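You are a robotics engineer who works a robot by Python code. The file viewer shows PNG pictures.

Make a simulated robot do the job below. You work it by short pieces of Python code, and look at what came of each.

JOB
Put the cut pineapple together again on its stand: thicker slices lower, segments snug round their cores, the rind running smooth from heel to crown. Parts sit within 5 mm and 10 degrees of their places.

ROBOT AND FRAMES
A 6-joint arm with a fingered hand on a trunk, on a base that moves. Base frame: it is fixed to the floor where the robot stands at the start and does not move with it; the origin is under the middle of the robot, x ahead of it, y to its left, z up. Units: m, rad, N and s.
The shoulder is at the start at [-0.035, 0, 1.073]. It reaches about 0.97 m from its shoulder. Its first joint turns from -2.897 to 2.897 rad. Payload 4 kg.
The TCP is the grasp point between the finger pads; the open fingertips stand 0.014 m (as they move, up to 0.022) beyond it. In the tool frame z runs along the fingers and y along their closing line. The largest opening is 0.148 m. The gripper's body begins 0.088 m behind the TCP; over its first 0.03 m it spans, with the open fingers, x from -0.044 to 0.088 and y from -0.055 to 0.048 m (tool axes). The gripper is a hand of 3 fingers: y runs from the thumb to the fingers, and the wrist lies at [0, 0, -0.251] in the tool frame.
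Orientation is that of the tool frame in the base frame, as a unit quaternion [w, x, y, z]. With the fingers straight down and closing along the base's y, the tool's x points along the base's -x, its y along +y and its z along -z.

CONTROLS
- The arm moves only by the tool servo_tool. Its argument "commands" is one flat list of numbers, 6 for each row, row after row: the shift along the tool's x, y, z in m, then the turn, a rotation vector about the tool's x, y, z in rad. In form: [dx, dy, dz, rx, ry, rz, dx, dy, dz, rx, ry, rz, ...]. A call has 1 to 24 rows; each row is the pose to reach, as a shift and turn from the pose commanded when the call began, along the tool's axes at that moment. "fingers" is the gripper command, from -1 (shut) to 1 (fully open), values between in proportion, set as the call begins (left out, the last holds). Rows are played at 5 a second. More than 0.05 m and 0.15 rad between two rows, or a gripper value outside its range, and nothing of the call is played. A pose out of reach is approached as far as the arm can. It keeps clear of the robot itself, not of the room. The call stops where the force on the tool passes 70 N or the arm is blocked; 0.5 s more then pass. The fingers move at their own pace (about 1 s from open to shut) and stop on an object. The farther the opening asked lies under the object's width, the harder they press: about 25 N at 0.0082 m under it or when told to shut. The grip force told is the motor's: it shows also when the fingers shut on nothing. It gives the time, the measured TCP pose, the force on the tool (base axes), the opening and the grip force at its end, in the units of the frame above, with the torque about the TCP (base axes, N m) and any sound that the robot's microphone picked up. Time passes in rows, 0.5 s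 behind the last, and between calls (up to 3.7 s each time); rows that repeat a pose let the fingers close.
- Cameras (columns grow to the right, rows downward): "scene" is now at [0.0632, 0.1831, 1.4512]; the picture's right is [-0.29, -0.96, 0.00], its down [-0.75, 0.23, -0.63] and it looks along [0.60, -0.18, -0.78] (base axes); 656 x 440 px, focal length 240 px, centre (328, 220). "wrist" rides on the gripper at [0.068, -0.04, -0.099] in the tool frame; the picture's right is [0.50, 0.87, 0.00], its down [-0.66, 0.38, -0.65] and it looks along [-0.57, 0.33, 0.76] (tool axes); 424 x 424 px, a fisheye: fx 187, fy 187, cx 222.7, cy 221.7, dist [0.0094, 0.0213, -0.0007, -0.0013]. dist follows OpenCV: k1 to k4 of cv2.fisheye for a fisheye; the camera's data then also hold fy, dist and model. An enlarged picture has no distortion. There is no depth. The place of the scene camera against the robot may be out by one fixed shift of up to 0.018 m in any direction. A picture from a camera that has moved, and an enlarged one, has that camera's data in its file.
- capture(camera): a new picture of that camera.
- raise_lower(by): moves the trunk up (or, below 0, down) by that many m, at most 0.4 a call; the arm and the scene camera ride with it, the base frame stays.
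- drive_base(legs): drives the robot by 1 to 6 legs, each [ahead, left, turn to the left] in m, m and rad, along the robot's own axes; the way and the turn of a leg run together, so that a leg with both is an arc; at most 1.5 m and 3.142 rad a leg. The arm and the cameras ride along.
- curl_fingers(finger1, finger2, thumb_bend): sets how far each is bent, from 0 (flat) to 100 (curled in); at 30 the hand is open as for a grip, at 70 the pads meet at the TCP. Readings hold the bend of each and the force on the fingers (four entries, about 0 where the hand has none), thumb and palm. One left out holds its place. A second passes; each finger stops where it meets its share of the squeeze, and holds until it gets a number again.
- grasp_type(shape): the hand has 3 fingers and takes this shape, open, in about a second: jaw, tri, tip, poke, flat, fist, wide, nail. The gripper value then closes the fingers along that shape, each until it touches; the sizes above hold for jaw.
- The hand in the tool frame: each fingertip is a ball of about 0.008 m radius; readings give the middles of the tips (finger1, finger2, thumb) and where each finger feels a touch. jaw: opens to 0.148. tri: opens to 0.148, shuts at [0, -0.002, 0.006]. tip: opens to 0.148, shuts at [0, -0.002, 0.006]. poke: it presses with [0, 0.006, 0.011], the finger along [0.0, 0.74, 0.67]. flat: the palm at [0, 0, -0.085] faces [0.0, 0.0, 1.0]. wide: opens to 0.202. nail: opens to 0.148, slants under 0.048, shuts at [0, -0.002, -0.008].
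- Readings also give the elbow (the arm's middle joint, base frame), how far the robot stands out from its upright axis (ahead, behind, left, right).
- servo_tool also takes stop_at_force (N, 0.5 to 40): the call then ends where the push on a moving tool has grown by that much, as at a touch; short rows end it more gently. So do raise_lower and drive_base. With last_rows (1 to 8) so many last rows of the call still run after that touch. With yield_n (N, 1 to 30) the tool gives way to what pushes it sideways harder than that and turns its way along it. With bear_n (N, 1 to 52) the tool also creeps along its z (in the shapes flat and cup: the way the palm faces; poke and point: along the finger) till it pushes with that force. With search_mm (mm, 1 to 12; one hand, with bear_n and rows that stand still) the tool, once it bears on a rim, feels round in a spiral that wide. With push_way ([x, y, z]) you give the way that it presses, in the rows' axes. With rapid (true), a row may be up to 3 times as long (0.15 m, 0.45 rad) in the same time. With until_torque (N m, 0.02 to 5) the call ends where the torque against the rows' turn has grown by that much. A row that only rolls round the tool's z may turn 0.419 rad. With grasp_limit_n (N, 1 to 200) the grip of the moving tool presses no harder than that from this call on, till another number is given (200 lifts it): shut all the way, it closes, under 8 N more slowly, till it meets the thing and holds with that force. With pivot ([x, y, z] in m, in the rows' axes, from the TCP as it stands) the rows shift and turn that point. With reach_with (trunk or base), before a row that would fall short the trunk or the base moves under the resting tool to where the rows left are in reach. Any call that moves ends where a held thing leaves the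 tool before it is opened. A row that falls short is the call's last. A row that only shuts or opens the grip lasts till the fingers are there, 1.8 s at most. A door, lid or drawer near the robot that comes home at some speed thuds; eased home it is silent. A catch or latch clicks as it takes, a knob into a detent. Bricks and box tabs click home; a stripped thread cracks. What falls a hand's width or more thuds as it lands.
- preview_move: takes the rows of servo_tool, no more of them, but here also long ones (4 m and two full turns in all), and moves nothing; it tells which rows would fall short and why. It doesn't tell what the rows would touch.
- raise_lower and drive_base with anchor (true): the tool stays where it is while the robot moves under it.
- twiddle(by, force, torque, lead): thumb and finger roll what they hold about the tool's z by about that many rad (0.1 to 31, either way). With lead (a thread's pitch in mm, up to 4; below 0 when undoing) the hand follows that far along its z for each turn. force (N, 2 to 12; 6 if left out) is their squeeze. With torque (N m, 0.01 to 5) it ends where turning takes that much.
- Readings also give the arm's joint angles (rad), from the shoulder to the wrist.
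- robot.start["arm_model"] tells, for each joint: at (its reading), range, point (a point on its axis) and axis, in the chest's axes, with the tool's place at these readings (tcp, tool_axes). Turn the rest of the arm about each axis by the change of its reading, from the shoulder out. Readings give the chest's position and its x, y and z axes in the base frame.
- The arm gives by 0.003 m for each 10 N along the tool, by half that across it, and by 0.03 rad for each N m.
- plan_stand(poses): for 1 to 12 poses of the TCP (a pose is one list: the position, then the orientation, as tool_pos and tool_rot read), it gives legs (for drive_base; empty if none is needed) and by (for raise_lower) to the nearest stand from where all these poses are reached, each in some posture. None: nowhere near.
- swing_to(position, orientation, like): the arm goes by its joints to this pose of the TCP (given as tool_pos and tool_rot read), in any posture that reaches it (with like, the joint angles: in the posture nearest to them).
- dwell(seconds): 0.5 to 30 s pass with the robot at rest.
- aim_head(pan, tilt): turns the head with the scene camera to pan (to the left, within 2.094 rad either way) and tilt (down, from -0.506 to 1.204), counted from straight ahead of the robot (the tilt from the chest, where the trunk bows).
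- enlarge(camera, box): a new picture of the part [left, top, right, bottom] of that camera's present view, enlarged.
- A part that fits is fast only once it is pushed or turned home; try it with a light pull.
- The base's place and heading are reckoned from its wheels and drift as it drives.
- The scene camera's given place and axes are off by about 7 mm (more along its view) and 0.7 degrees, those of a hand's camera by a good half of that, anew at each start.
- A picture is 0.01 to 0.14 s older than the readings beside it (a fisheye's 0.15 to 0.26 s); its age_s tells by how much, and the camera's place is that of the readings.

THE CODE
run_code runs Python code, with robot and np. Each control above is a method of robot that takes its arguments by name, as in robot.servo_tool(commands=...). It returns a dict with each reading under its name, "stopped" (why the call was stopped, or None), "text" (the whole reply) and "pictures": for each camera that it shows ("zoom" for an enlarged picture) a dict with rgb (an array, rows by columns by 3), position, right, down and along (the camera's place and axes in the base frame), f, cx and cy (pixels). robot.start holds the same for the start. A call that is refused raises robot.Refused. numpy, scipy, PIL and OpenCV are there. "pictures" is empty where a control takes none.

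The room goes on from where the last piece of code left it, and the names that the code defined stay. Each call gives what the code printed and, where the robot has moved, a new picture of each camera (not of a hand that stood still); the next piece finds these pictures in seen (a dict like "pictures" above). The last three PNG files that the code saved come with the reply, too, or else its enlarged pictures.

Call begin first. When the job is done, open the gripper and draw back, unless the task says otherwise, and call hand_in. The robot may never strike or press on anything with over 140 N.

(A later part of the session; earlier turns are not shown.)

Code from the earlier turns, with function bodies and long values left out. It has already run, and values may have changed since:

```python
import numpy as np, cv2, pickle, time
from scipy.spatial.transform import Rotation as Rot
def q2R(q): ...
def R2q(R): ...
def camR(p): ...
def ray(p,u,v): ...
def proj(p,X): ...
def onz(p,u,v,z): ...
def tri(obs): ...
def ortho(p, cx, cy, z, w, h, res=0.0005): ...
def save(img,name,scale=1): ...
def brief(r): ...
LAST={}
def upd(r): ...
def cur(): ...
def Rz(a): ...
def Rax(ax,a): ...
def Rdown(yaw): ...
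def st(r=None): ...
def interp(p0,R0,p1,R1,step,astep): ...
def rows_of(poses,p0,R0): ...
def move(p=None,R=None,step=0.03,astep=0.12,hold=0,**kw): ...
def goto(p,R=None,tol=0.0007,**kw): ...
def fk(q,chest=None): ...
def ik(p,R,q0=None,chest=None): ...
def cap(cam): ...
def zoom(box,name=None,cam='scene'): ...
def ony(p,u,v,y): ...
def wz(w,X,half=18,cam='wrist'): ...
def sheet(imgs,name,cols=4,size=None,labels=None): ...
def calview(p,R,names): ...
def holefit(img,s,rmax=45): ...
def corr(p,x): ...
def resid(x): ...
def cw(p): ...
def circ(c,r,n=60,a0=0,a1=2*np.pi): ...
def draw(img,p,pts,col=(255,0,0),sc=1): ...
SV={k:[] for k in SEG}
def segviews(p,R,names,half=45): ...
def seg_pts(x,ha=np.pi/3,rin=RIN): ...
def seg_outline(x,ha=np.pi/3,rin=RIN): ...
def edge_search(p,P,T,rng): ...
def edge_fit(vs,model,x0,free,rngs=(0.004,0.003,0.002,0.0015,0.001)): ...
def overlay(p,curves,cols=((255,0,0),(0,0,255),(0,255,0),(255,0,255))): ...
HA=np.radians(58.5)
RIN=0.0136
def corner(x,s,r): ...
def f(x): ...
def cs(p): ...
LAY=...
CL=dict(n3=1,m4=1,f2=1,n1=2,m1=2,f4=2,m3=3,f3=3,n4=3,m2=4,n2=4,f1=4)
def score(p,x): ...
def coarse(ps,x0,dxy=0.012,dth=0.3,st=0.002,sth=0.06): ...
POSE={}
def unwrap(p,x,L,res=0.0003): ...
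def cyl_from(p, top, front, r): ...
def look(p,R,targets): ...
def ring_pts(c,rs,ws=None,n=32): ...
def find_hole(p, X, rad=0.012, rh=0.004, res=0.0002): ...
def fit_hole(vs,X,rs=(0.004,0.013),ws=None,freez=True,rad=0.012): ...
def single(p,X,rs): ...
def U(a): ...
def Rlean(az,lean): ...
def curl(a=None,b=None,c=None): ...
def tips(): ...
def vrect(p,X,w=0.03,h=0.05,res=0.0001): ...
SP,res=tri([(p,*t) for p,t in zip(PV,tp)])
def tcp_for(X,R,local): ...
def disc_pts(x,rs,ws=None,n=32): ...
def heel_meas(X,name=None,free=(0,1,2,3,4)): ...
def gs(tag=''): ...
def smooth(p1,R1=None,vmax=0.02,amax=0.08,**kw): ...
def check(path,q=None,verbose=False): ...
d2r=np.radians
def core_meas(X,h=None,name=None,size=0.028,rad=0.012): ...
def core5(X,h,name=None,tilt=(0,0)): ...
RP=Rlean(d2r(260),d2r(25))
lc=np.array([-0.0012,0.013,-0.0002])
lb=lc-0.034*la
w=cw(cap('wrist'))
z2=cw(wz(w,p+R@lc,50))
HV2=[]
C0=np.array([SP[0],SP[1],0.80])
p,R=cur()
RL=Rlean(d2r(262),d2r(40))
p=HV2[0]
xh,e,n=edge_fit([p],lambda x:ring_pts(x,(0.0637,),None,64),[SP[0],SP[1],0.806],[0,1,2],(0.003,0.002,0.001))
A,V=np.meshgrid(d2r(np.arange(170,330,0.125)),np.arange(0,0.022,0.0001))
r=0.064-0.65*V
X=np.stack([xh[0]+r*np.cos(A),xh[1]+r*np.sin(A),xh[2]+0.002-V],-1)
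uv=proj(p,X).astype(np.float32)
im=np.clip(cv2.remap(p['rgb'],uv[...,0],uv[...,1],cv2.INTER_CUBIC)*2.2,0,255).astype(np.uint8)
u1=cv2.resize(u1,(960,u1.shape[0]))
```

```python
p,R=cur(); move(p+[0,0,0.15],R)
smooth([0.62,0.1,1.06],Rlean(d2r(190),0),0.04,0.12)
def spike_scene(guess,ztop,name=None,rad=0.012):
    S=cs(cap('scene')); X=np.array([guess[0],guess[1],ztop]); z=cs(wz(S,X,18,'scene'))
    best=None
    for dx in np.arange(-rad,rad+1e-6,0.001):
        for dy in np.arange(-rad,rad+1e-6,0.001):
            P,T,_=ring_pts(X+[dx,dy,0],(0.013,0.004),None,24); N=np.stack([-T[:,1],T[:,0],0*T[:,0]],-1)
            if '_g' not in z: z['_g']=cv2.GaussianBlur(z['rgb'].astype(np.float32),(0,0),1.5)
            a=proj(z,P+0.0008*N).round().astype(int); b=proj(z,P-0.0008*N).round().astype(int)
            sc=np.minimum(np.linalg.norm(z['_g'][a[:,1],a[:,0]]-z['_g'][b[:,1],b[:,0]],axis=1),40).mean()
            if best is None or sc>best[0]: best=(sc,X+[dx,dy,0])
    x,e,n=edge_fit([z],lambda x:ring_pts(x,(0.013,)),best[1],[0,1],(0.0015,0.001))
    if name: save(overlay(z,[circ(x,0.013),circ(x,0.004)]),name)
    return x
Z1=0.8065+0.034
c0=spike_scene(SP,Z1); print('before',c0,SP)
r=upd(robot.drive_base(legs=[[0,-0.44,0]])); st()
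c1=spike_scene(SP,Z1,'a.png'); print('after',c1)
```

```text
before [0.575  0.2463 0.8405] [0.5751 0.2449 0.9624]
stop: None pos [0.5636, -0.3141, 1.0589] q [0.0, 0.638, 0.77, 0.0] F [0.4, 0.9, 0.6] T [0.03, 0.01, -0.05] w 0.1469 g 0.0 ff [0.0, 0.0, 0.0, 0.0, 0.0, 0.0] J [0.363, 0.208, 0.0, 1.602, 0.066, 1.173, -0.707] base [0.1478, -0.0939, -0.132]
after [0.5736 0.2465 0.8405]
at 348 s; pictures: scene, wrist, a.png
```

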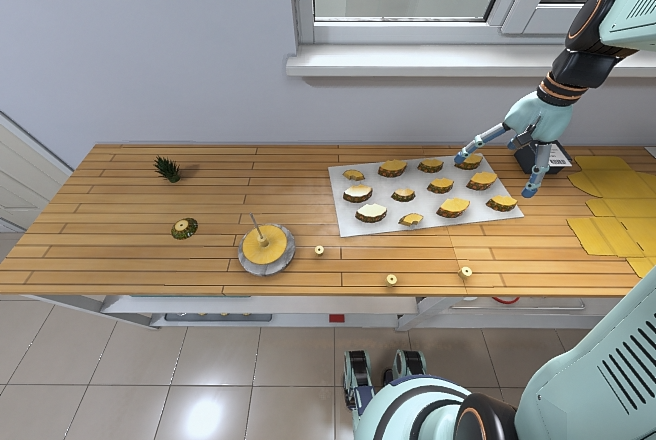

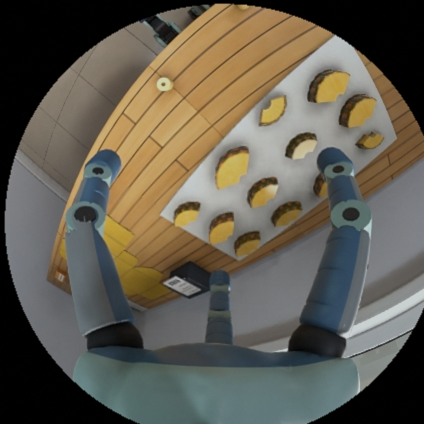

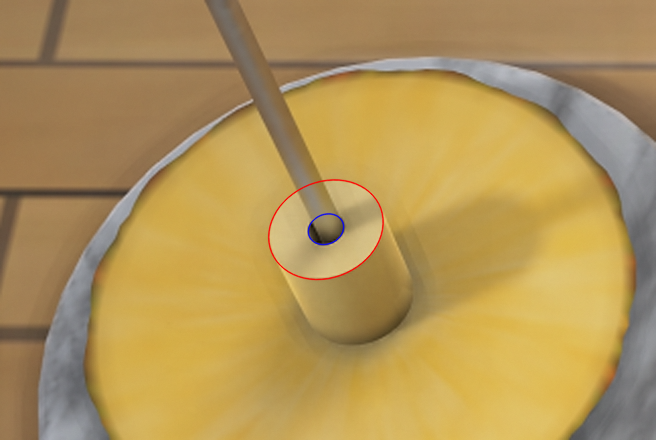

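```python
AX=np.array([0.5737,0.2455])
LAY={1:dict(h=0.0345,Rt=0.0635,Rb=0.063,Rm=0.0635),2:dict(h=0.031,Rt=0.058,Rb=0.063,Rm=0.0615),3:dict(h=0.027,Rt=0.050,Rb=0.058,Rm=0.054),4:dict(h=0.0235,Rt=0.0405,Rb=0.0505,Rm=0.0455)}
def grasp_geo(L):
    c=(L['Rm']+0.0075-0.007/0.879)/(1+0.853/0.879); return c,L['Rm']+0.0075-c
def f_of(rho): return float(np.clip((rho-0.045)/0.037,-1,1))
def seg_wrist(x0,L,name=None,dxy=0.008,dth=0.12,free=(0,1,2,3)):
    robot.dwell(seconds=0.5); w=cw(cap('wrist')); X=np.r_[x0[:2],x0[3]]+0.03*U(x0[2]); dist=np.linalg.norm(X-w['position'])
    z=cw(wz(w,X,min(85,int(187*(L['Rt']+0.012)/dist)))); upd(robot.dwell(seconds=0.5))
    x=np.array([*x0[:4],L['Rt']])
    if dxy: x=coarse([z],x,dxy,dth,0.002,0.06)
    x,e,n=edge_fit([z],lambda x:seg_pts(x,HA,RIN),x,[k for k in free if k!=3],(0.003,0.002))
    x,e,n=edge_fit([z],lambda x:seg_pts(x,HA,RIN),x,list(free),(0.002,0.0015,0.001))
    print('seg',x[:4],'deg %.1f'%np.degrees(x[2]),round(e,3),n)
    if name: save(overlay(z,[seg_outline(x,HA,RIN),seg_outline([*x[:3],x[3]-L['h'],L['Rb']],HA,RIN)]),name,1.5)
    return x
def grasp_pose(x,L,lean,depth):
    c,rho=grasp_geo(L); R=Rlean(x[2],lean)
    return tcp_for(np.r_[x[:2],x[3]-depth]+c*U(x[2]),R,[0,0,0.006]),R
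def hover(n,lean,depth,name='a.png'):
    L=LAY[CL[n]]; P,R=grasp_pose(POSE[n],L,lean,depth)
    check([(P+[0,0,0.1],R),(P,R)])
    smooth(P+[0,0,0.10],R,0.04,0.12,fingers=1); goto(P+[0,0,0.05],R,tol=0.002)
    x=seg_wrist(POSE[n],L,name,free=(0,1,2)); return x
print([grasp_geo(L) for L in LAY.values()])
xs=hover('n3',d2r(8),0.013); print(POSE['n3'])
```

```text
[(0.03199133949191686, 0.039008660508083146), (0.03097632794457275, 0.038023672055427254), (0.027170034642032333, 0.034329965357967666), (0.022856235565819862, 0.030143764434180136)]
to [ 0.6374 -0.3693  0.8916] err 0.0000 J6 0.78..1.11 elbow 1.54..1.61 J5 0.21 J7 -0.76..-0.71
to [ 0.6374 -0.3693  0.7916] err 0.0000 J6 0.60..0.73 elbow 1.55..1.56 J5 0.26 J7 -0.82..-0.78
seg [ 0.6726 -0.363   3.2402  0.7987] deg 185.6 0.045 59
[ 0.6701 -0.3662  3.2367  0.7987  0.0636]
at 353 s; pictures: scene, wrist, a.png
```

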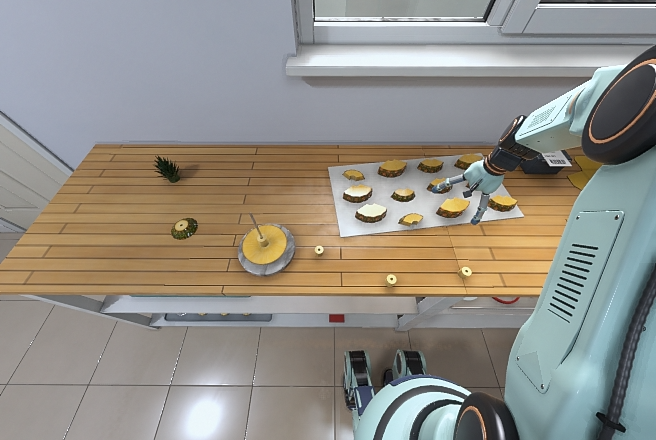

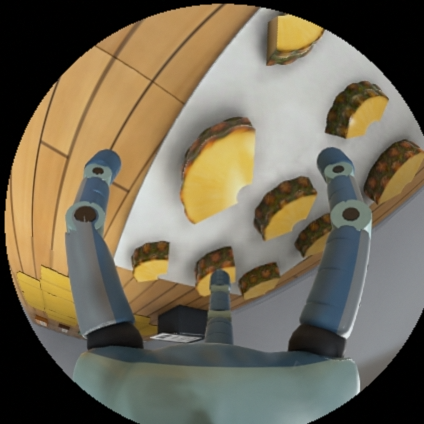

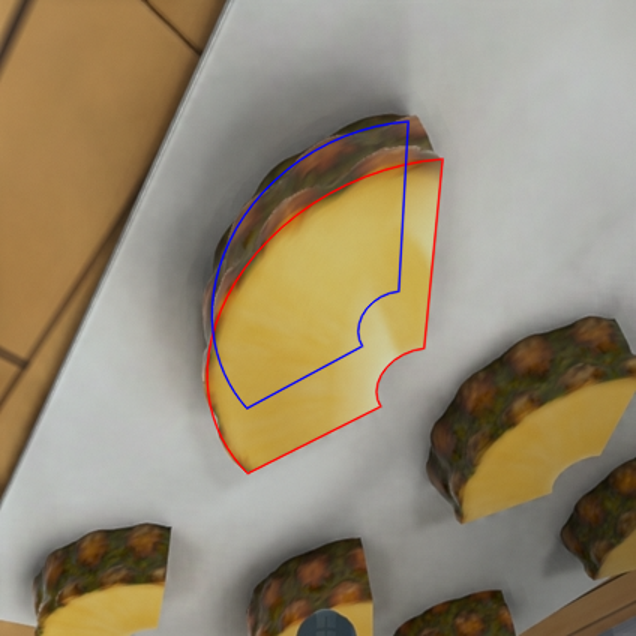

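```python
def seg6_pts(x,L):
    P,T,Wt=seg_pts([0,0,0,0,L['Rt']],HA,RIN); R=Rot.from_rotvec([x[4],x[5],0]).as_matrix()@Rz(x[2])
    return P@R.T+np.array([x[0],x[1],x[3]]),T@R.T,Wt
def inhand(L,loc,name=None,tilt=True):
    # loc=(apex in tool frame, segment axes in tool frame)
    robot.dwell(seconds=0.5); w=cw(cap('wrist')); upd(robot.dwell(seconds=0.5)); p,R=cur()
    a=p+R@loc[0]; Rs=R@loc[1]; th=np.arctan2(Rs[1,0],Rs[0,0])
    z=cw(wz(w,a+0.032*U(th),88))
    x=coarse([z],[a[0],a[1],th,a[2],L['Rt']],0.004,0.06,0.001,0.03)
    x=np.r_[x[:4],0,0]
    x,e,n=edge_fit([z],lambda x:seg6_pts(x,L),x,[0,1,2],(0.002,0.0015))
    x,e,n=edge_fit([z],lambda x:seg6_pts(x,L),x,[0,1,2,3],(0.0015,0.001))
    x6=edge_fit([z],lambda x:seg6_pts(x,L),x,[0,1,2,3,4,5],(0.0015,0.001))[0]
    new=(R.T@(np.array([x[0],x[1],x[3]])-p),R.T@Rz(x[2]))
    print('inhand apex',new[0],'was',loc[0],'dth %.1f'%np.degrees(x[2]-th),'tilt',np.degrees(x6[4:]),round(e,3),n)
    if name: save(overlay(z,[seg_outline([*x[:4],L['Rt']],HA,RIN)]),name,1.5)
    return new
def grab(x,L,lean,depth,lim=18,extra=0.009):
    c,rho=grasp_geo(L); P,R=grasp_pose(x,L,lean,depth)
    move(P+[0,0,0.035],R,hold=3,fingers=f_of(rho+extra),grasp_limit_n=lim)
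    r=move(P+[0,0,0.003],R,step=0.006,stop_at_force=3)
    if r['stopped']: st(); return None
    goto(P,R,step=0.004,tol=0.001)
    r=move(hold=6,fingers=-1); r=gs('closed')
    p,R=cur(); loc=(R.T@(np.r_[x[:2],x[3]]-p),R.T@Rz(x[2]))
    r=smooth(p+[0,0,0.03],R,0.008); gs('lifted')
    return loc
L=LAY[1]; loc=grab(xs,L,d2r(8),0.013)
loc=inhand(L,loc,'a.png')
```

```text
closed ff [12.7, 12.9, 0.1, 0.0, 16.7, 0.1] g 18.2 bend [55.0, 55.0, 54.0] tips [[0.0308, 0.0181, 0.005], [-0.0308, 0.0177, 0.0051], [0.0006, -0.0376, 0.0068]] touch [[0.0281, 0.0139, 0.0051], [-0.0282, 0.0124, 0.0044], [0.0004, -0.0321, 0.0051]] F [0.15, -0.06, 0.5] pos [0.6393, -0.3663, 0.7904]
lifted ff [12.8, 13.1, 0.0, 0.0, 18.1, 0.1] g 18.0 bend [56.0, 56.0, 54.0] tips [[0.0305, 0.0172, 0.0059], [-0.0309, 0.0172, 0.0052], [0.0006, -0.0376, 0.0068]] touch [[0.0268, 0.0124, 0.0049], [-0.0283, 0.0118, 0.005], [0.0009, -0.0328, 0.0071]] F [-0.08, -0.28, -1.54] pos [0.6409, -0.3653, 0.8206]
inhand apex [-0.0042  0.0314 -0.0031] was [ 0.0001  0.0343 -0.0038] dth -1.2 tilt [-2.7679 -1.9355] 0.076 57
at 364 s; pictures: scene, wrist, a.png
```

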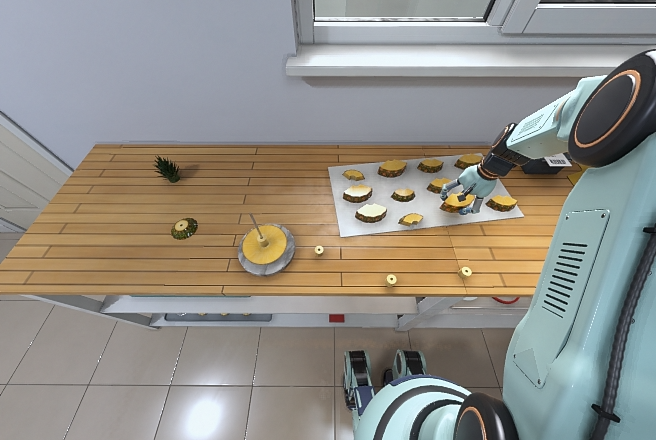

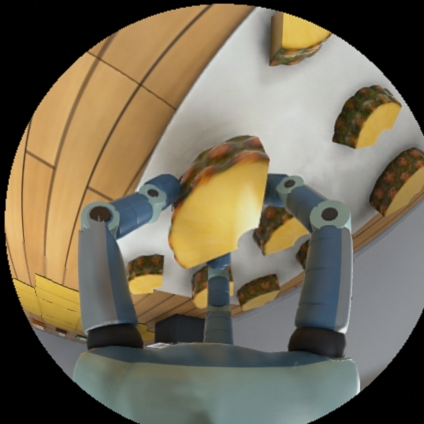

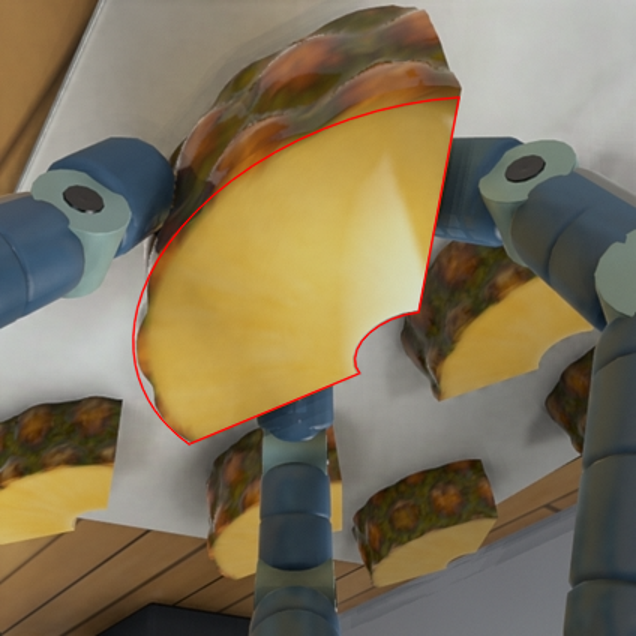

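```python
def touch_apex(th_loc=None):
    T=np.mean([upd(robot.dwell(seconds=0.5))['touch'] for i in range(3)],0); p,R=cur(); Tw=T@R.T
    return T,Tw,p,R
T,Tw,p,R=touch_apex(); Rs=R@loc[1]; th=np.arctan2(Rs[1,0],Rs[0,0])
def apex_from_touch(Tw,th):
    n1=U(th+HA+np.pi/2)[:2]; n2=U(th-HA-np.pi/2)[:2]
    a,b=(Tw[0],Tw[1]) if np.dot(Tw[0][:2],n1)>np.dot(Tw[1][:2],n1) else (Tw[1],Tw[0])
    return np.linalg.solve(np.array([n1,n2]),[np.dot(n1,a[:2]),np.dot(n2,b[:2])])
print('touch apex',p[:2]+apex_from_touch(Tw,th),'vision',p+R@loc[0])
w=cw(cap('wrist')); z=cw(wz(w,p+R@loc[0]+0.032*U(th),88))
for dz in (0,0.002,0.004):
    a=p+R@loc[0]+[0,0,dz]; x=coarse([z],[a[0],a[1],th,a[2],0.0625],0.004,0.06,0.001,0.03)
    print(dz,edge_fit([z],lambda x:seg_pts(x,HA,RIN),x,[0,1,2,4],(0.002,0.001)))
S=cs(cap('scene')); zs=cs(wz(S,p,22,'scene'))
x2=edge_fit([z,zs],lambda x:seg_pts(x,HA,RIN),x,[0,1,2,3,4],(0.004,0.003,0.002,0.001)); print(x2)
save(overlay(zs,[seg_outline(x2[0],HA,RIN)]),'b.png',1.5)
```

```text
touch apex [ 0.671  -0.3627] vision [ 0.6718 -0.3665  0.8278]
0 (array([ 0.6716, -0.3666, -3.0621,  0.8278,  0.0627]), np.float64(0.052360180880672846), 59)
0.002 (array([ 0.6695, -0.3648, -3.0586,  0.8298,  0.0617]), np.float64(0.06856382835607189), 59)
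0.004 (array([ 0.6675, -0.3632, -3.0556,  0.8318,  0.0604]), np.float64(0.05224175128451976), 58)
(array([ 0.6728, -0.3669, -3.0583,  0.8267,  0.0637]), np.float64(0.14217417685605144), 113)
at 366 s; pictures: scene, wrist, b.png
```

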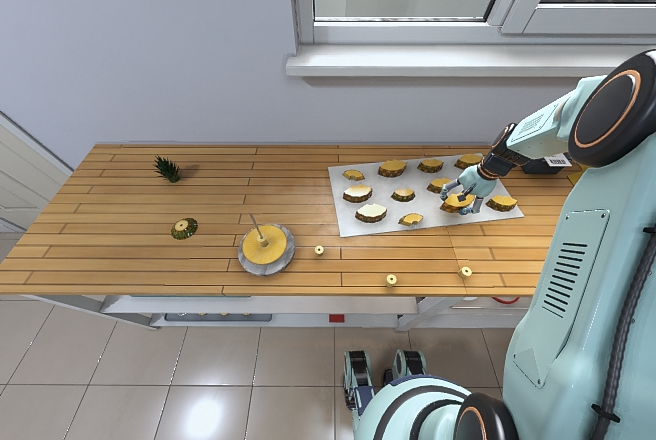

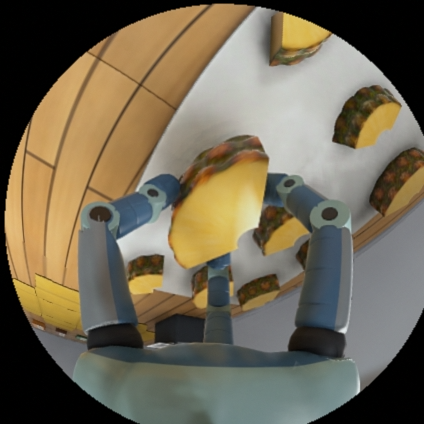

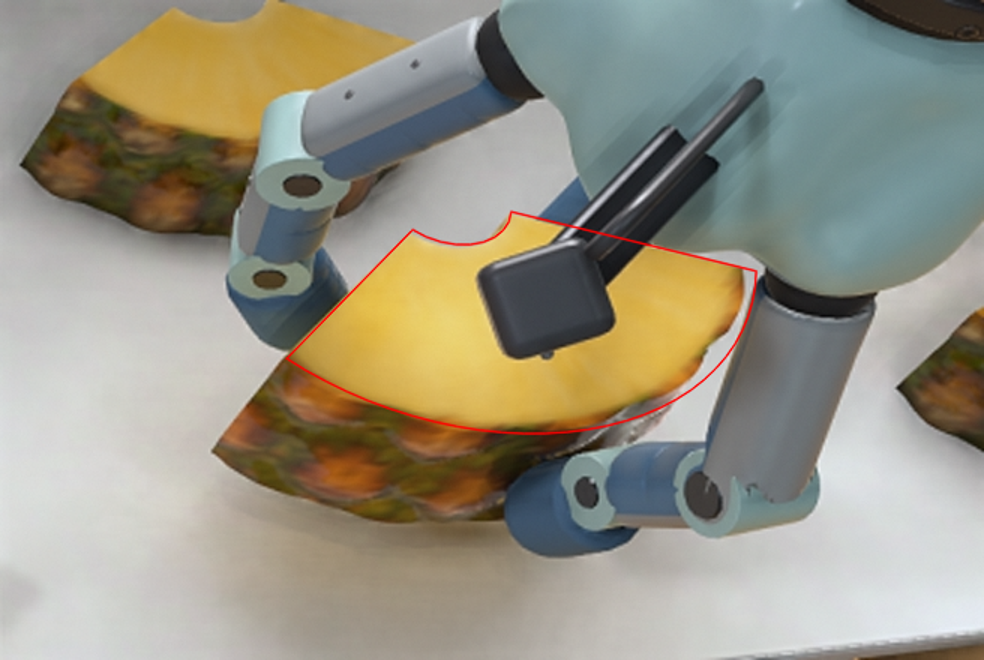

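```python
def blend(loc):
    T,Tw,p,R=touch_apex(); Rs=R@loc[1]; th=np.arctan2(Rs[1,0],Rs[0,0]); a=p+R@loc[0]
    t=p[:2]+apex_from_touch(Tw,th); print('touch-vision',t-a[:2])
    if np.linalg.norm(t-a[:2])<0.007: a[:2]=(a[:2]+t)/2
    return (R.T@(a-p),loc[1])
def place_pose(loc,az,d,ztop):
    R=Rz(az)@loc[1].T; A=np.r_[AX,ztop]+d*U(az); return A-R@loc[0],R
def carry(loc,az,d,ztop,zc=1.02,mid=None):
    P,R=place_pose(loc,az,d,ztop); p,R0=cur()
    up=np.r_[p[:2]+0.05*(np.array(LAST['chest position'][:2])-p[:2]),0.90]
    S1=P+0.018*U(az); S1[2]=zc
    m=np.array([0.60,-0.02,zc]) if mid is None else np.array(mid)
    rv=Rot.from_matrix(R@R0.T).as_rotvec(); Rm=Rot.from_rotvec(rv*0.55).as_matrix()@R0
    path=[(up,R0),(m,Rm),(S1,R),(P+0.018*U(az)+[0,0,0.05],R)]
    check(path+[(P,R)])
    for pp,RR in path:
        r=smooth(pp,RR,0.03,0.11)
        if r['stopped']: return r
    r=move(P+0.012*U(az)+[0,0,0.008],R,step=0.006,stop_at_force=2)
    if r['stopped']: return r
    r=move(P+[0,0,0.006],R,step=0.003,stop_at_force=2)
    if r['stopped']: return r
    r=goto(P+[0,0,0.005],R,step=0.003,tol=0.001); gs('above'); return r
def views(name='a.png',X=None,half=30):
    X=np.r_[AX,0.85] if X is None else X
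    S=cs(cap('scene')); z=cs(wz(S,X,half,'scene')); save(z['rgb'],name,1.3); return z
loc=blend(loc); ZH=0.8068; ZL={1:ZH+0.0345}
AZ=[d2r(340.5),d2r(100.5),d2r(220.5)]
r=carry(loc,AZ[0],0.015,ZL[1]); z=views('a.png')
w=cw(cap('wrist')); save(w['rgb'],'b.png',2)
```

```text
touch-vision [-0.0011  0.0038]
to [ 0.613  -0.3514  0.9   ] err 0.0000 J6 0.68..0.75 elbow 1.59..1.66 J5 0.22 J7 -0.79..-0.78
to [ 0.6  -0.02  1.02] err 0.0000 J6 0.75..1.05 elbow 1.70..1.81 J5 0.11 J7 -1.56..-0.86
to [0.6328 0.2228 1.02  ] err 0.0000 J6 1.07..1.42 elbow 1.06..1.68 J5 -0.01 J7 -2.28..-1.63
to [0.6328 0.2228 0.8841] err 0.0000 J6 1.12..1.35 elbow 1.11..1.22 J5 -0.01 J7 -2.30..-2.28
to [0.6159 0.2288 0.8341] err 0.0000 J6 1.00..1.06 elbow 1.26..1.30 J5 -0.01 J7 -2.29..-2.28
above ff [11.4, 11.1, 0.1, 0.0, 18.8, 0.0] g 17.9 bend [56.0, 56.0, 53.0] tips [[0.0305, 0.0151, 0.0052], [-0.0315, 0.0151, 0.0059], [-0.0005, -0.0401, 0.0052]] touch [[0.0291, 0.0111, 0.0042], [-0.029, 0.0102, 0.005], [0.0012, -0.0334, 0.0066]] F [-0.32, 0.1, -1.18] pos [0.6149, 0.2295, 0.8392]
at 385 s; pictures: scene, wrist, a.png, b.png
```

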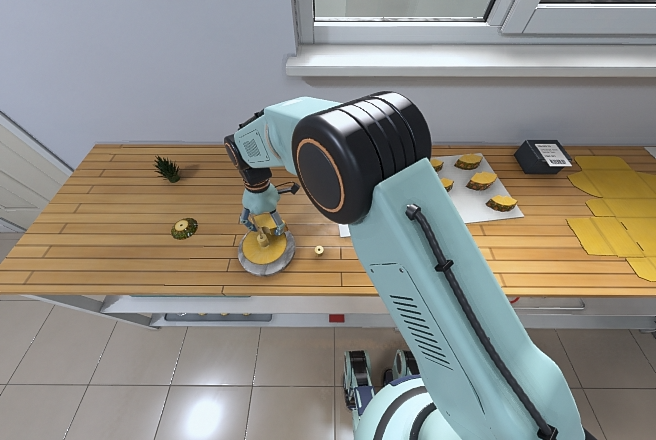

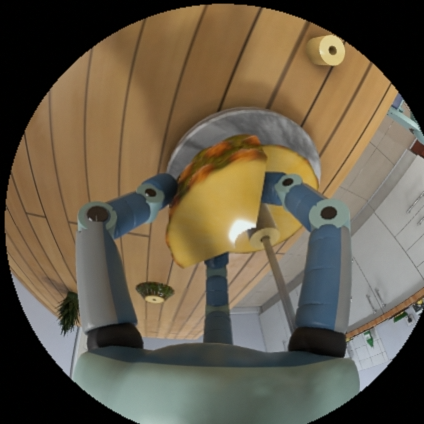

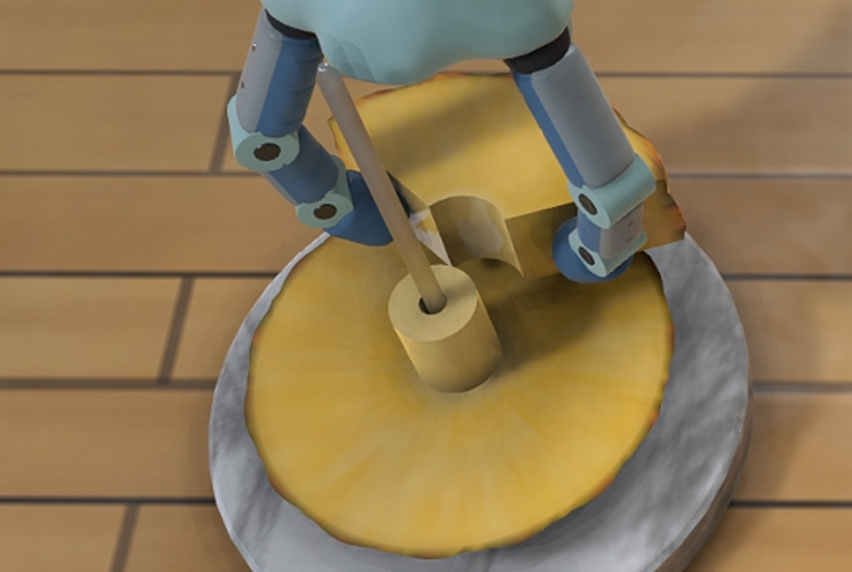

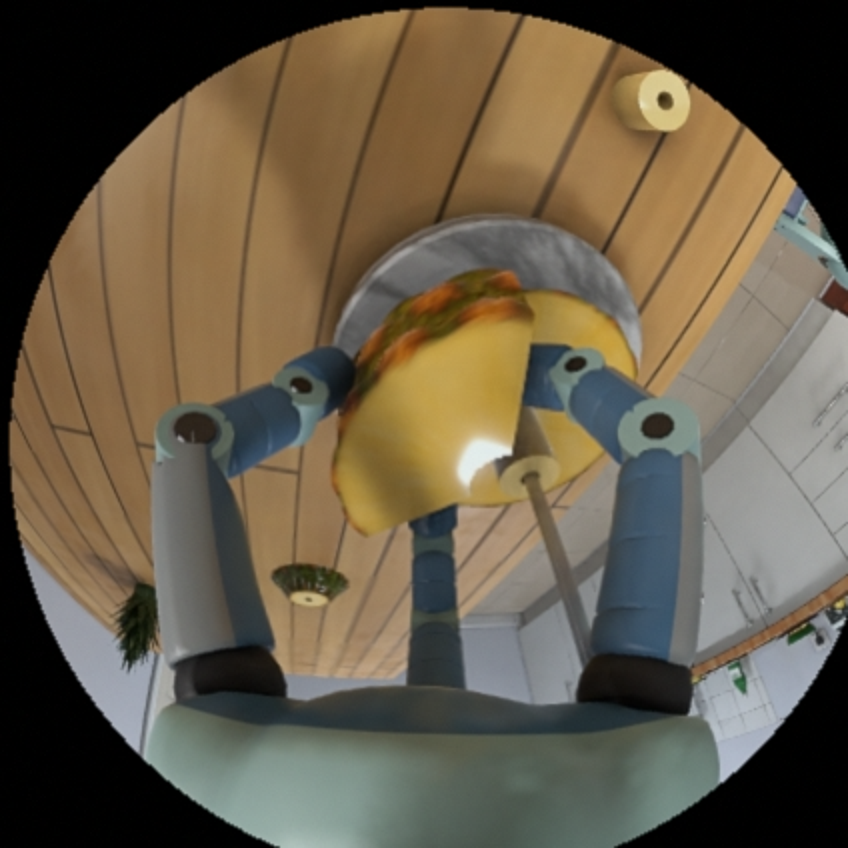

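```python
def setdown(loc,L,az,d,ztop,rel=0.004):
    loc=blend(inhand(L,loc))
    P,R=place_pose(loc,az,d,ztop)
    r=goto(P+[0,0,0.004],R,step=0.003,tol=0.001)
    p,_=cur(); r=move(p-[0,0,0.012],R,step=0.0012,stop_at_force=1.6); r=gs('down')
    p,R1=cur(); print('apex',p+R1@loc[0],'rel',(p+R1@loc[0])[:2]-AX)
    return loc
def release(L,az,rel=0.004):
    rho=np.mean(np.linalg.norm(np.array(LAST['fingertips'])[:,:2],axis=1))
    r=move(hold=4,fingers=f_of(max(rho+0.0015,grasp_geo(L)[1]-0.001)+rel)); gs('released')
    p,R=cur(); r=move(p+[0,0,0.035]+0.002*U(az),R,step=0.005,stop_at_force=2.5); 
    if r['stopped']: st(); return r
    p,R=cur(); return move(p+[0,0,0.03]+0.02*U(az),R,step=0.01,fingers=1,hold=3)
loc=setdown(loc,L,AZ[0],0.015,ZL[1])
```

```text
inhand apex [-0.0046  0.0292 -0.0034] was [-0.0022  0.031  -0.0031] dth -0.5 tilt [3.1735 0.8858] 0.076 58
touch-vision [-0.0012 -0.0036]
STOPPED: stopped in row 7: the force on the tool changed by as much as was asked; the commanded pose now lies on the row's line, as far along as the tool got
down ff [11.5, 11.0, 0.1, 0.0, 19.2, 0.0] g 18.5 bend [56.0, 56.0, 53.0] tips [[0.0305, 0.0151, 0.0052], [-0.0315, 0.0151, 0.0059], [-0.0005, -0.0401, 0.0052]] touch [[0.0288, 0.0109, 0.0048], [-0.0281, 0.0103, 0.0039], [0.0007, -0.0341, 0.0059]] F [0.14, 0.02, -0.65] pos [0.6147, 0.2283, 0.8319]
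apex [0.5883 0.2396 0.8392] rel [ 0.0146 -0.0059]
at 392 s; pictures: scene, wrist, 608_zoom.png
```

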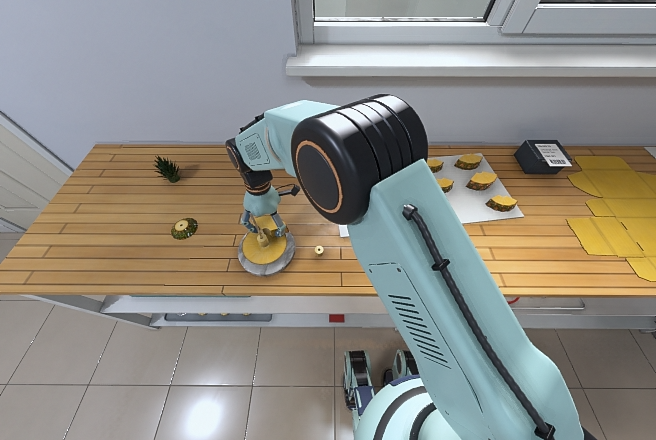

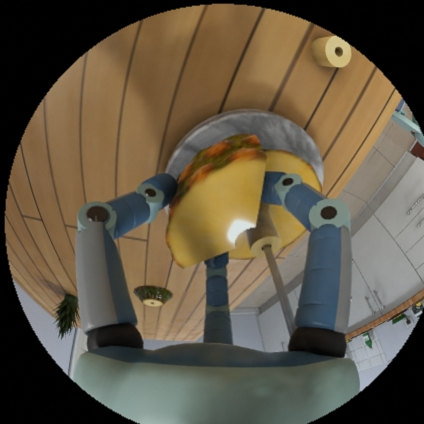

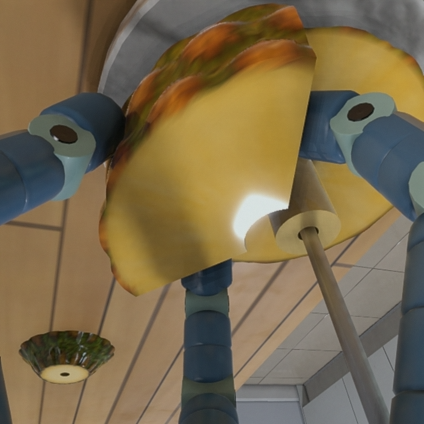

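```python
p,R=cur(); Rn=Rot.from_rotvec(d2r([-2.5,-0.6,0])).as_matrix()@R
r=move(p-[0,0,0.002],Rn,step=0.001,astep=0.015); gs('level')
r=release(L,AZ[0]); st()
xp=seg_wrist([*(AX+0.015*U(AZ[0])[:2]),AZ[0],ZL[1],0],L,'b.png',0.006,0.12,free=(0,1,2)); print('rel',xp[:2]-AX)
z=views('a.png')
```

```text
level ff [11.5, 11.5, 0.0, 0.0, 19.7, 0.1] g 18.6 bend [56.0, 56.0, 53.0] tips [[0.0305, 0.0151, 0.0052], [-0.0307, 0.0134, 0.0051], [-0.0005, -0.0401, 0.0052]] touch [[0.0292, 0.0097, 0.0042], [-0.0283, 0.0102, 0.004], [0.0005, -0.0346, 0.006]] F [0.26, -0.53, 1.67] pos [0.615, 0.2289, 0.8291]
released ff [0.2, 0.3, 0.1, 0.0, 1.0, 0.0] g 0.0 bend [54.0, 54.0, 52.0] tips [[0.0353, 0.0165, 0.005], [-0.0339, 0.016, 0.0054], [-0.0002, -0.0418, 0.0068]] touch [None, None, [0.0009, -0.0347, 0.007]] F [0.46, -0.18, 0.28] pos [0.6152, 0.2275, 0.8289]
stop: None pos [0.6353, 0.2219, 0.8929] q [-0.047, -0.585, 0.809, 0.032] F [0.3, -0.4, -0.8] T [0.0, 0.01, 0.0] w 0.1472 g 0.1 ff [0.1, 0.1, 0.1, 0.1, 0.0, 0.0] J [-0.667, 0.754, 0.0, 1.196, -0.052, 1.157, -2.267] base [0.1478, -0.0941, -0.132]
seg [0.5868 0.2367 5.9632 0.8413] deg 341.7 0.032 58
rel [ 0.0131 -0.0088]
at 400 s; pictures: scene, wrist, b.png, a.png
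```

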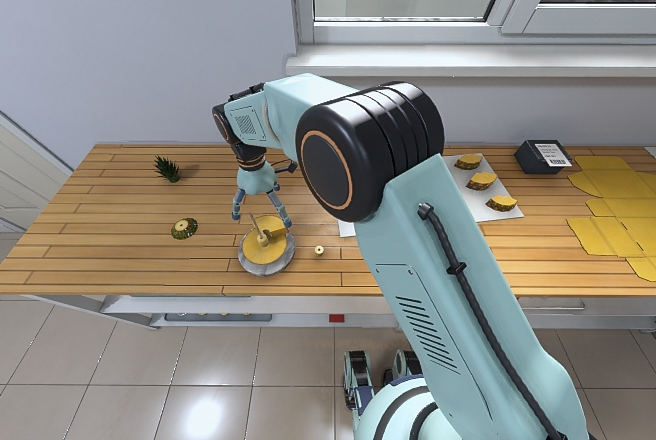

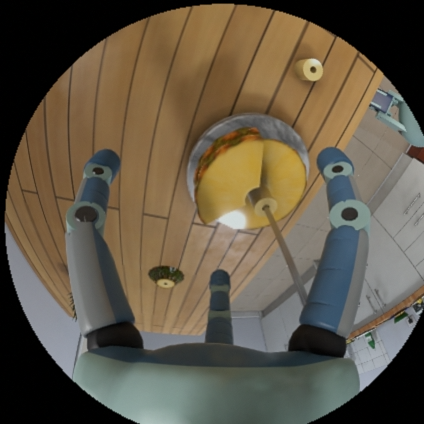

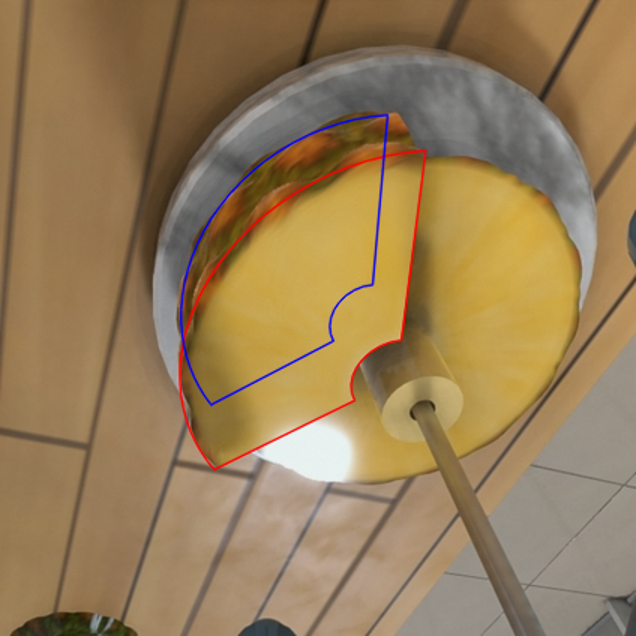

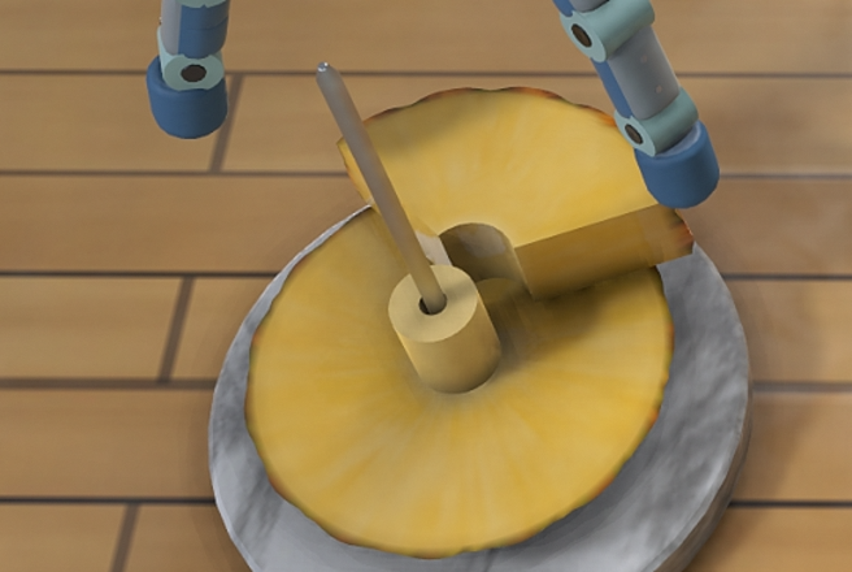

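```python
def ring_coarse(z,X,rad=0.006,rs=(0.013,)):
    if '_g' not in z: z['_g']=cv2.GaussianBlur(z['rgb'].astype(np.float32),(0,0),2.0)
    best=None; H,Wd=z['rgb'].shape[:2]
    for dx in np.arange(-rad,rad+1e-6,0.001):
        for dy in np.arange(-rad,rad+1e-6,0.001):
            P,T,_=ring_pts(X+[dx,dy,0],rs,None,32); N=np.stack([-T[:,1],T[:,0],0*T[:,0]],-1)
            a=np.clip(proj(z,P+0.0008*N).round().astype(int),0,[Wd-1,H-1]); b=np.clip(proj(z,P-0.0008*N).round().astype(int),0,[Wd-1,H-1])
            sc=np.minimum(np.linalg.norm(z['_g'][a[:,1],a[:,0]]-z['_g'][b[:,1],b[:,0]],axis=1),30).mean()
            if best is None or sc>best[0]: best=(sc,X+[dx,dy,0])
    return edge_fit([z],lambda x:ring_pts(x,rs),best[1],[0,1],(0.001,0.0007))[0]
def survey(k,segs,cam='wrist',name=None,dxy=0.006,dth=0.12):
    # segs: list of (az, d) guesses
    L=LAY[k]; X=np.r_[AX,ZL[k]]; robot.dwell(seconds=0.5)
    if cam=='wrist':
        w=cw(cap('wrist')); z=cw(wz(w,X,min(90,int(187*(L['Rb']+0.018)/np.linalg.norm(X-w['position'])))))
    else:
        S=cs(cap('scene')); z=cs(wz(S,X,26,'scene'))
    c=ring_coarse(z,X); out=[]; cur_=[circ(c,0.013)]
    print(cam,'core',c[:2],'vs AX',(c[:2]-AX)*1000)
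    for az,d in segs:
        x=coarse([z],[*(c[:2]+d*U(az)[:2]),az,ZL[k],L['Rt']],dxy,dth,0.0015,0.04)
        x,e,n=edge_fit([z],lambda x:seg_pts(x,HA,RIN),x,[0,1,2],(0.002,0.0012,0.001))
        rel=x[:2]-c[:2]; print('  az %.1f  radial %.1f lateral %.1f  (e %.2f n %d)'%(np.degrees(x[2])%360,1000*rel@U(x[2])[:2],1000*rel@U(x[2]+np.pi/2)[:2],e,n))
        out.append(x); cur_.append(seg_outline(x,HA,RIN))
    if name: save(overlay(z,cur_),name,1.5)
    return c,out
c,o=survey(1,[(AZ[0],0.015)],'wrist'); c,o=survey(1,[(AZ[0],0.015)],'scene','b.png')
def leave(az,R1,zc=1.03,mid=(0.60,-0.02)):
    p,R=cur(); smooth(np.r_[p[:2],zc],R,0.04)
    rv=Rot.from_matrix(R1@R.T).as_rotvec(); smooth(np.r_[mid,zc],Rot.from_rotvec(rv*0.6).as_matrix()@R,0.045,0.14)
leave(AZ[0],Rlean(d2r(185),0))
xs=hover('f2',d2r(10),0.013); print(POSE['f2']); st()
```

```text
wrist core [0.5745 0.2467] vs AX [0.7663 1.2371]
  az 341.7  radial 14.8 lateral -5.6  (e 0.05 n 59)
scene core [0.5733 0.2463] vs AX [-0.3948  0.7722]
  az 341.2  radial 15.0 lateral -5.3  (e 0.05 n 51)
to [ 0.8394 -0.2219  0.8916] err 0.0000 J6 1.02..1.12 elbow 0.73..1.63 J5 0.06 J7 -1.00..-0.27
to [ 0.8394 -0.2219  0.7916] err 0.0000 J6 0.96..1.07 elbow 0.75..0.76 J5 0.06 J7 -0.28..-0.28
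seg [ 0.8748 -0.2148  3.2049  0.7987] deg 183.6 0.038 59
[ 0.8724 -0.2199  3.2001  0.7987  0.0619]
stop: None pos [0.8388, -0.2225, 0.8432] q [0.059, 0.683, 0.725, 0.065] F [-0.3, -0.4, -0.6] T [0.01, 0.01, 0.01] w 0.1472 g 0.0 ff [0.1, 0.1, 0.0, 0.1, 0.0, 0.1] J [0.065, 1.007, 0.0, 0.773, 0.068, 1.026, -0.286] base [0.1478, -0.0941, -0.132]
at 413 s; pictures: scene, wrist, b.png, a.png
```

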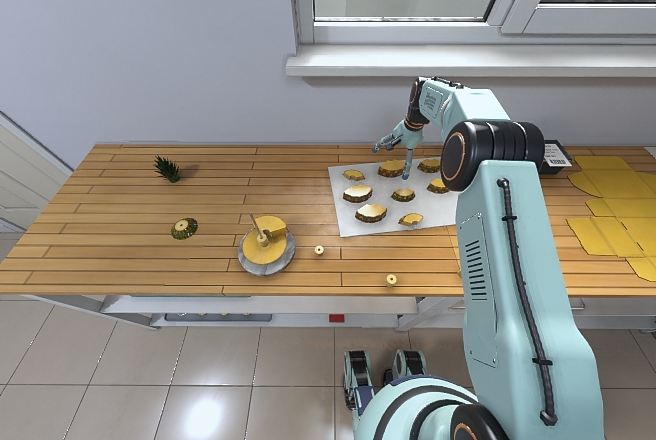

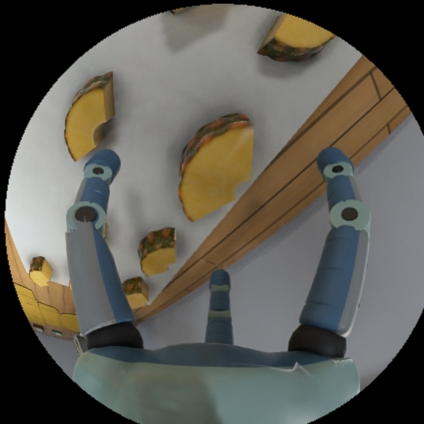

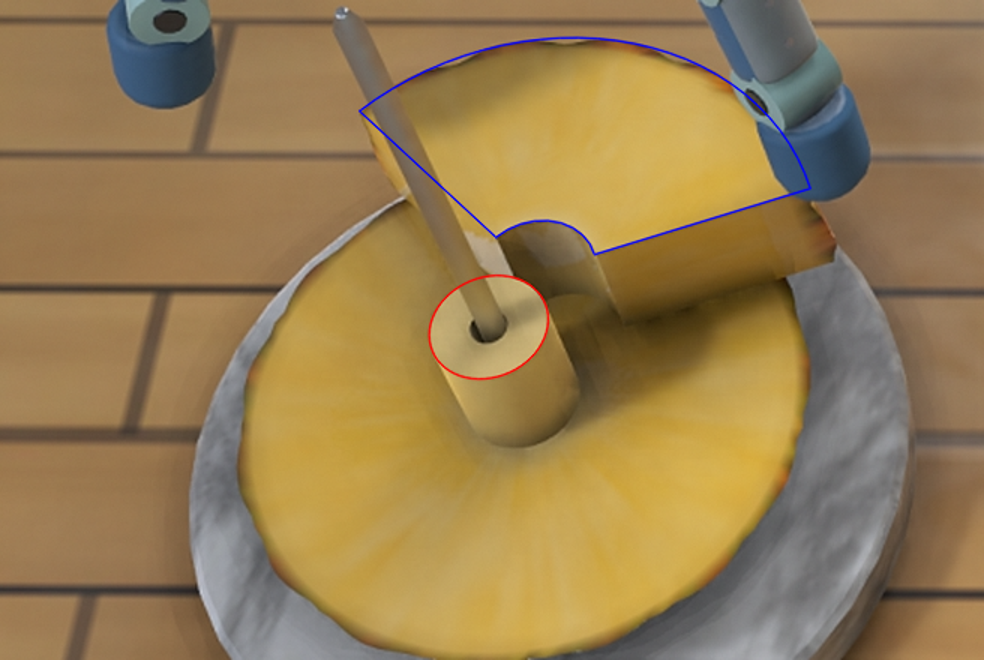

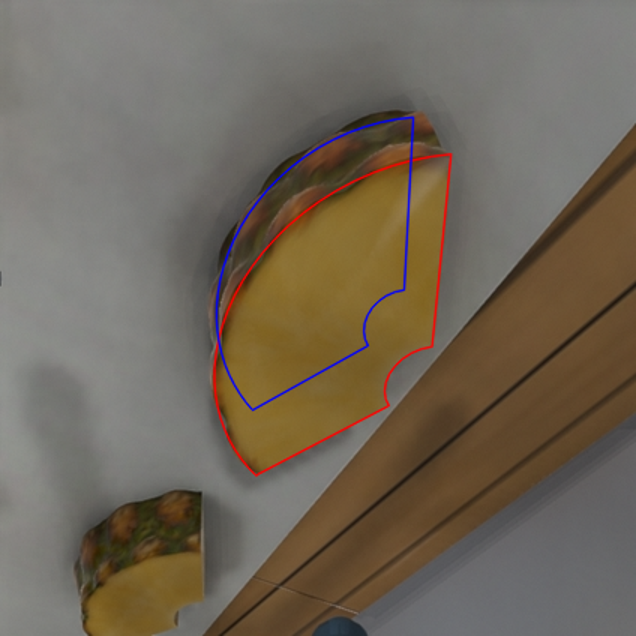

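```python
AX=np.array([0.5739,0.2463])
def inhand6(L,loc,name=None):
    robot.dwell(seconds=0.5); w=cw(cap('wrist')); T,Tw,p,R=touch_apex()
    a=p+R@loc[0]; Rs=R@loc[1]; th=np.arctan2(Rs[1,0],Rs[0,0])
    z=cw(wz(w,a+0.032*U(th),88))
    x=coarse([z],[a[0],a[1],th,a[2],L['Rt']],0.005,0.09,0.001,0.03)
    x=np.r_[x[:4],0,0]
    x,e,n=edge_fit([z],lambda x:seg6_pts(x,L),x,[0,1,2],(0.002,0.0015))
    x,e,n=edge_fit([z],lambda x:seg6_pts(x,L),x,[0,1,2,3,4,5],(0.002,0.0015,0.001))
    tl=x[4:6].copy()
    if np.linalg.norm(tl)>d2r(8): print('big tilt!',np.degrees(tl)); tl*=0
    Rs=Rot.from_rotvec([*(0.7*tl),0]).as_matrix()@Rz(x[2])
    t=p[:2]+apex_from_touch(Tw,x[2]); av=np.array([x[0],x[1],x[3]]); at=np.r_[t,a[2]]
    print('vision',R.T@(av-p),'touch',R.T@(at-p),'dth %.1f'%np.degrees(x[2]-th),'tilt roll %.1f pitch %.1f'%(np.degrees(x[4:6]@U(x[2])[:2]),np.degrees(x[4:6]@U(x[2]+np.pi/2)[:2])),round(e,3),n)
    if name: save(overlay(z,[seg6_pts(x,L)[0][k] for k in (slice(0,14),slice(14,28),slice(28,35),slice(35,59))]),name,1.5)
    return (R.T@(at-p),R.T@Rs)
def place_pose(loc,az,d,ztop):
    d=np.atleast_1d(d); lat=d[1] if len(d)>1 else 0
    R=Rz(az)@loc[1].T; A=np.r_[AX,ztop]+d[0]*U(az)+lat*U(az+np.pi/2); return A-R@loc[0],R
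loc=grab(xs,L,d2r(10),0.013,lim=14)
loc=inhand6(L,loc,'c.png')
D2=(0.015,-0.001)
r=carry(loc,AZ[1],D2,ZL[1],mid=[0.56,0.08,1.03],zc=1.03); z=views('a.png')
w=cw(cap('wrist')); save(w['rgb'],'b.png',2)
```

```text
closed ff [10.0, 10.3, 0.0, 0.0, 13.4, 0.0] g 13.5 bend [55.0, 55.0, 54.0] tips [[0.0313, 0.0181, 0.0048], [-0.031, 0.0178, 0.0052], [-0.0004, -0.0366, 0.0052]] touch [[0.0272, 0.0137, 0.004], [-0.0294, 0.0129, 0.0038], [-0.0008, -0.0327, 0.0067]] F [0.47, -0.01, 0.33] pos [0.8416, -0.2161, 0.7921]
lifted ff [9.6, 10.0, 0.0, 0.0, 14.2, 0.0] g 14.1 bend [55.0, 56.0, 54.0] tips [[0.0323, 0.017, 0.0044], [-0.031, 0.0163, 0.0051], [-0.0005, -0.0373, 0.0064]] touch [[0.0291, 0.0118, 0.0044], [-0.0286, 0.0121, 0.004], [0.0008, -0.0323, 0.0072]] F [-0.07, 0.3, -1.5] pos [0.8416, -0.2166, 0.8219]
vision [-0.0036  0.0313 -0.0002] touch [-0.0018  0.0301 -0.0014] dth -1.6 tilt roll 1.1 pitch 0.5 0.049 59
to [ 0.8037 -0.2101  0.9   ] err 0.0000 J6 0.97..0.98 elbow 0.87..1.04 J5 0.06 J7 -0.28..-0.28
to [0.56 0.08 1.03] err 0.0000 J6 0.81..0.99 elbow 1.16..1.82 J5 -0.31 J7 -0.19..1.37
to [0.5644 0.3081 1.03  ] err 0.0000 J6 1.04..1.43 elbow 1.09..1.76 J5 -0.28 J7 1.50..2.25
to [0.5644 0.3081 0.8848] err 0.0000 J6 1.12..1.36 elbow 1.14..1.27 J5 -0.31 J7 2.26..2.31
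to [0.5676 0.2904 0.8348] err 0.0000 J6 1.00..1.06 elbow 1.30..1.33 J5 -0.34 J7 2.32..2.32
above ff [9.7, 7.9, 0.0, 0.0, 14.6, 0.0] g 14.2 bend [56.0, 56.0, 53.0] tips [[0.0306, 0.015, 0.0049], [-0.0309, 0.0148, 0.005], [0.0001, -0.0388, 0.0056]] touch [[0.029, 0.0116, 0.0042], [-0.0283, 0.0101, 0.0041], [0.0009, -0.0343, 0.0062]] F [0.1, -0.08, -1.48] pos [0.5687, 0.2902, 0.8382]
at 442 s; pictures: scene, wrist, c.png, a.png, b.png
```

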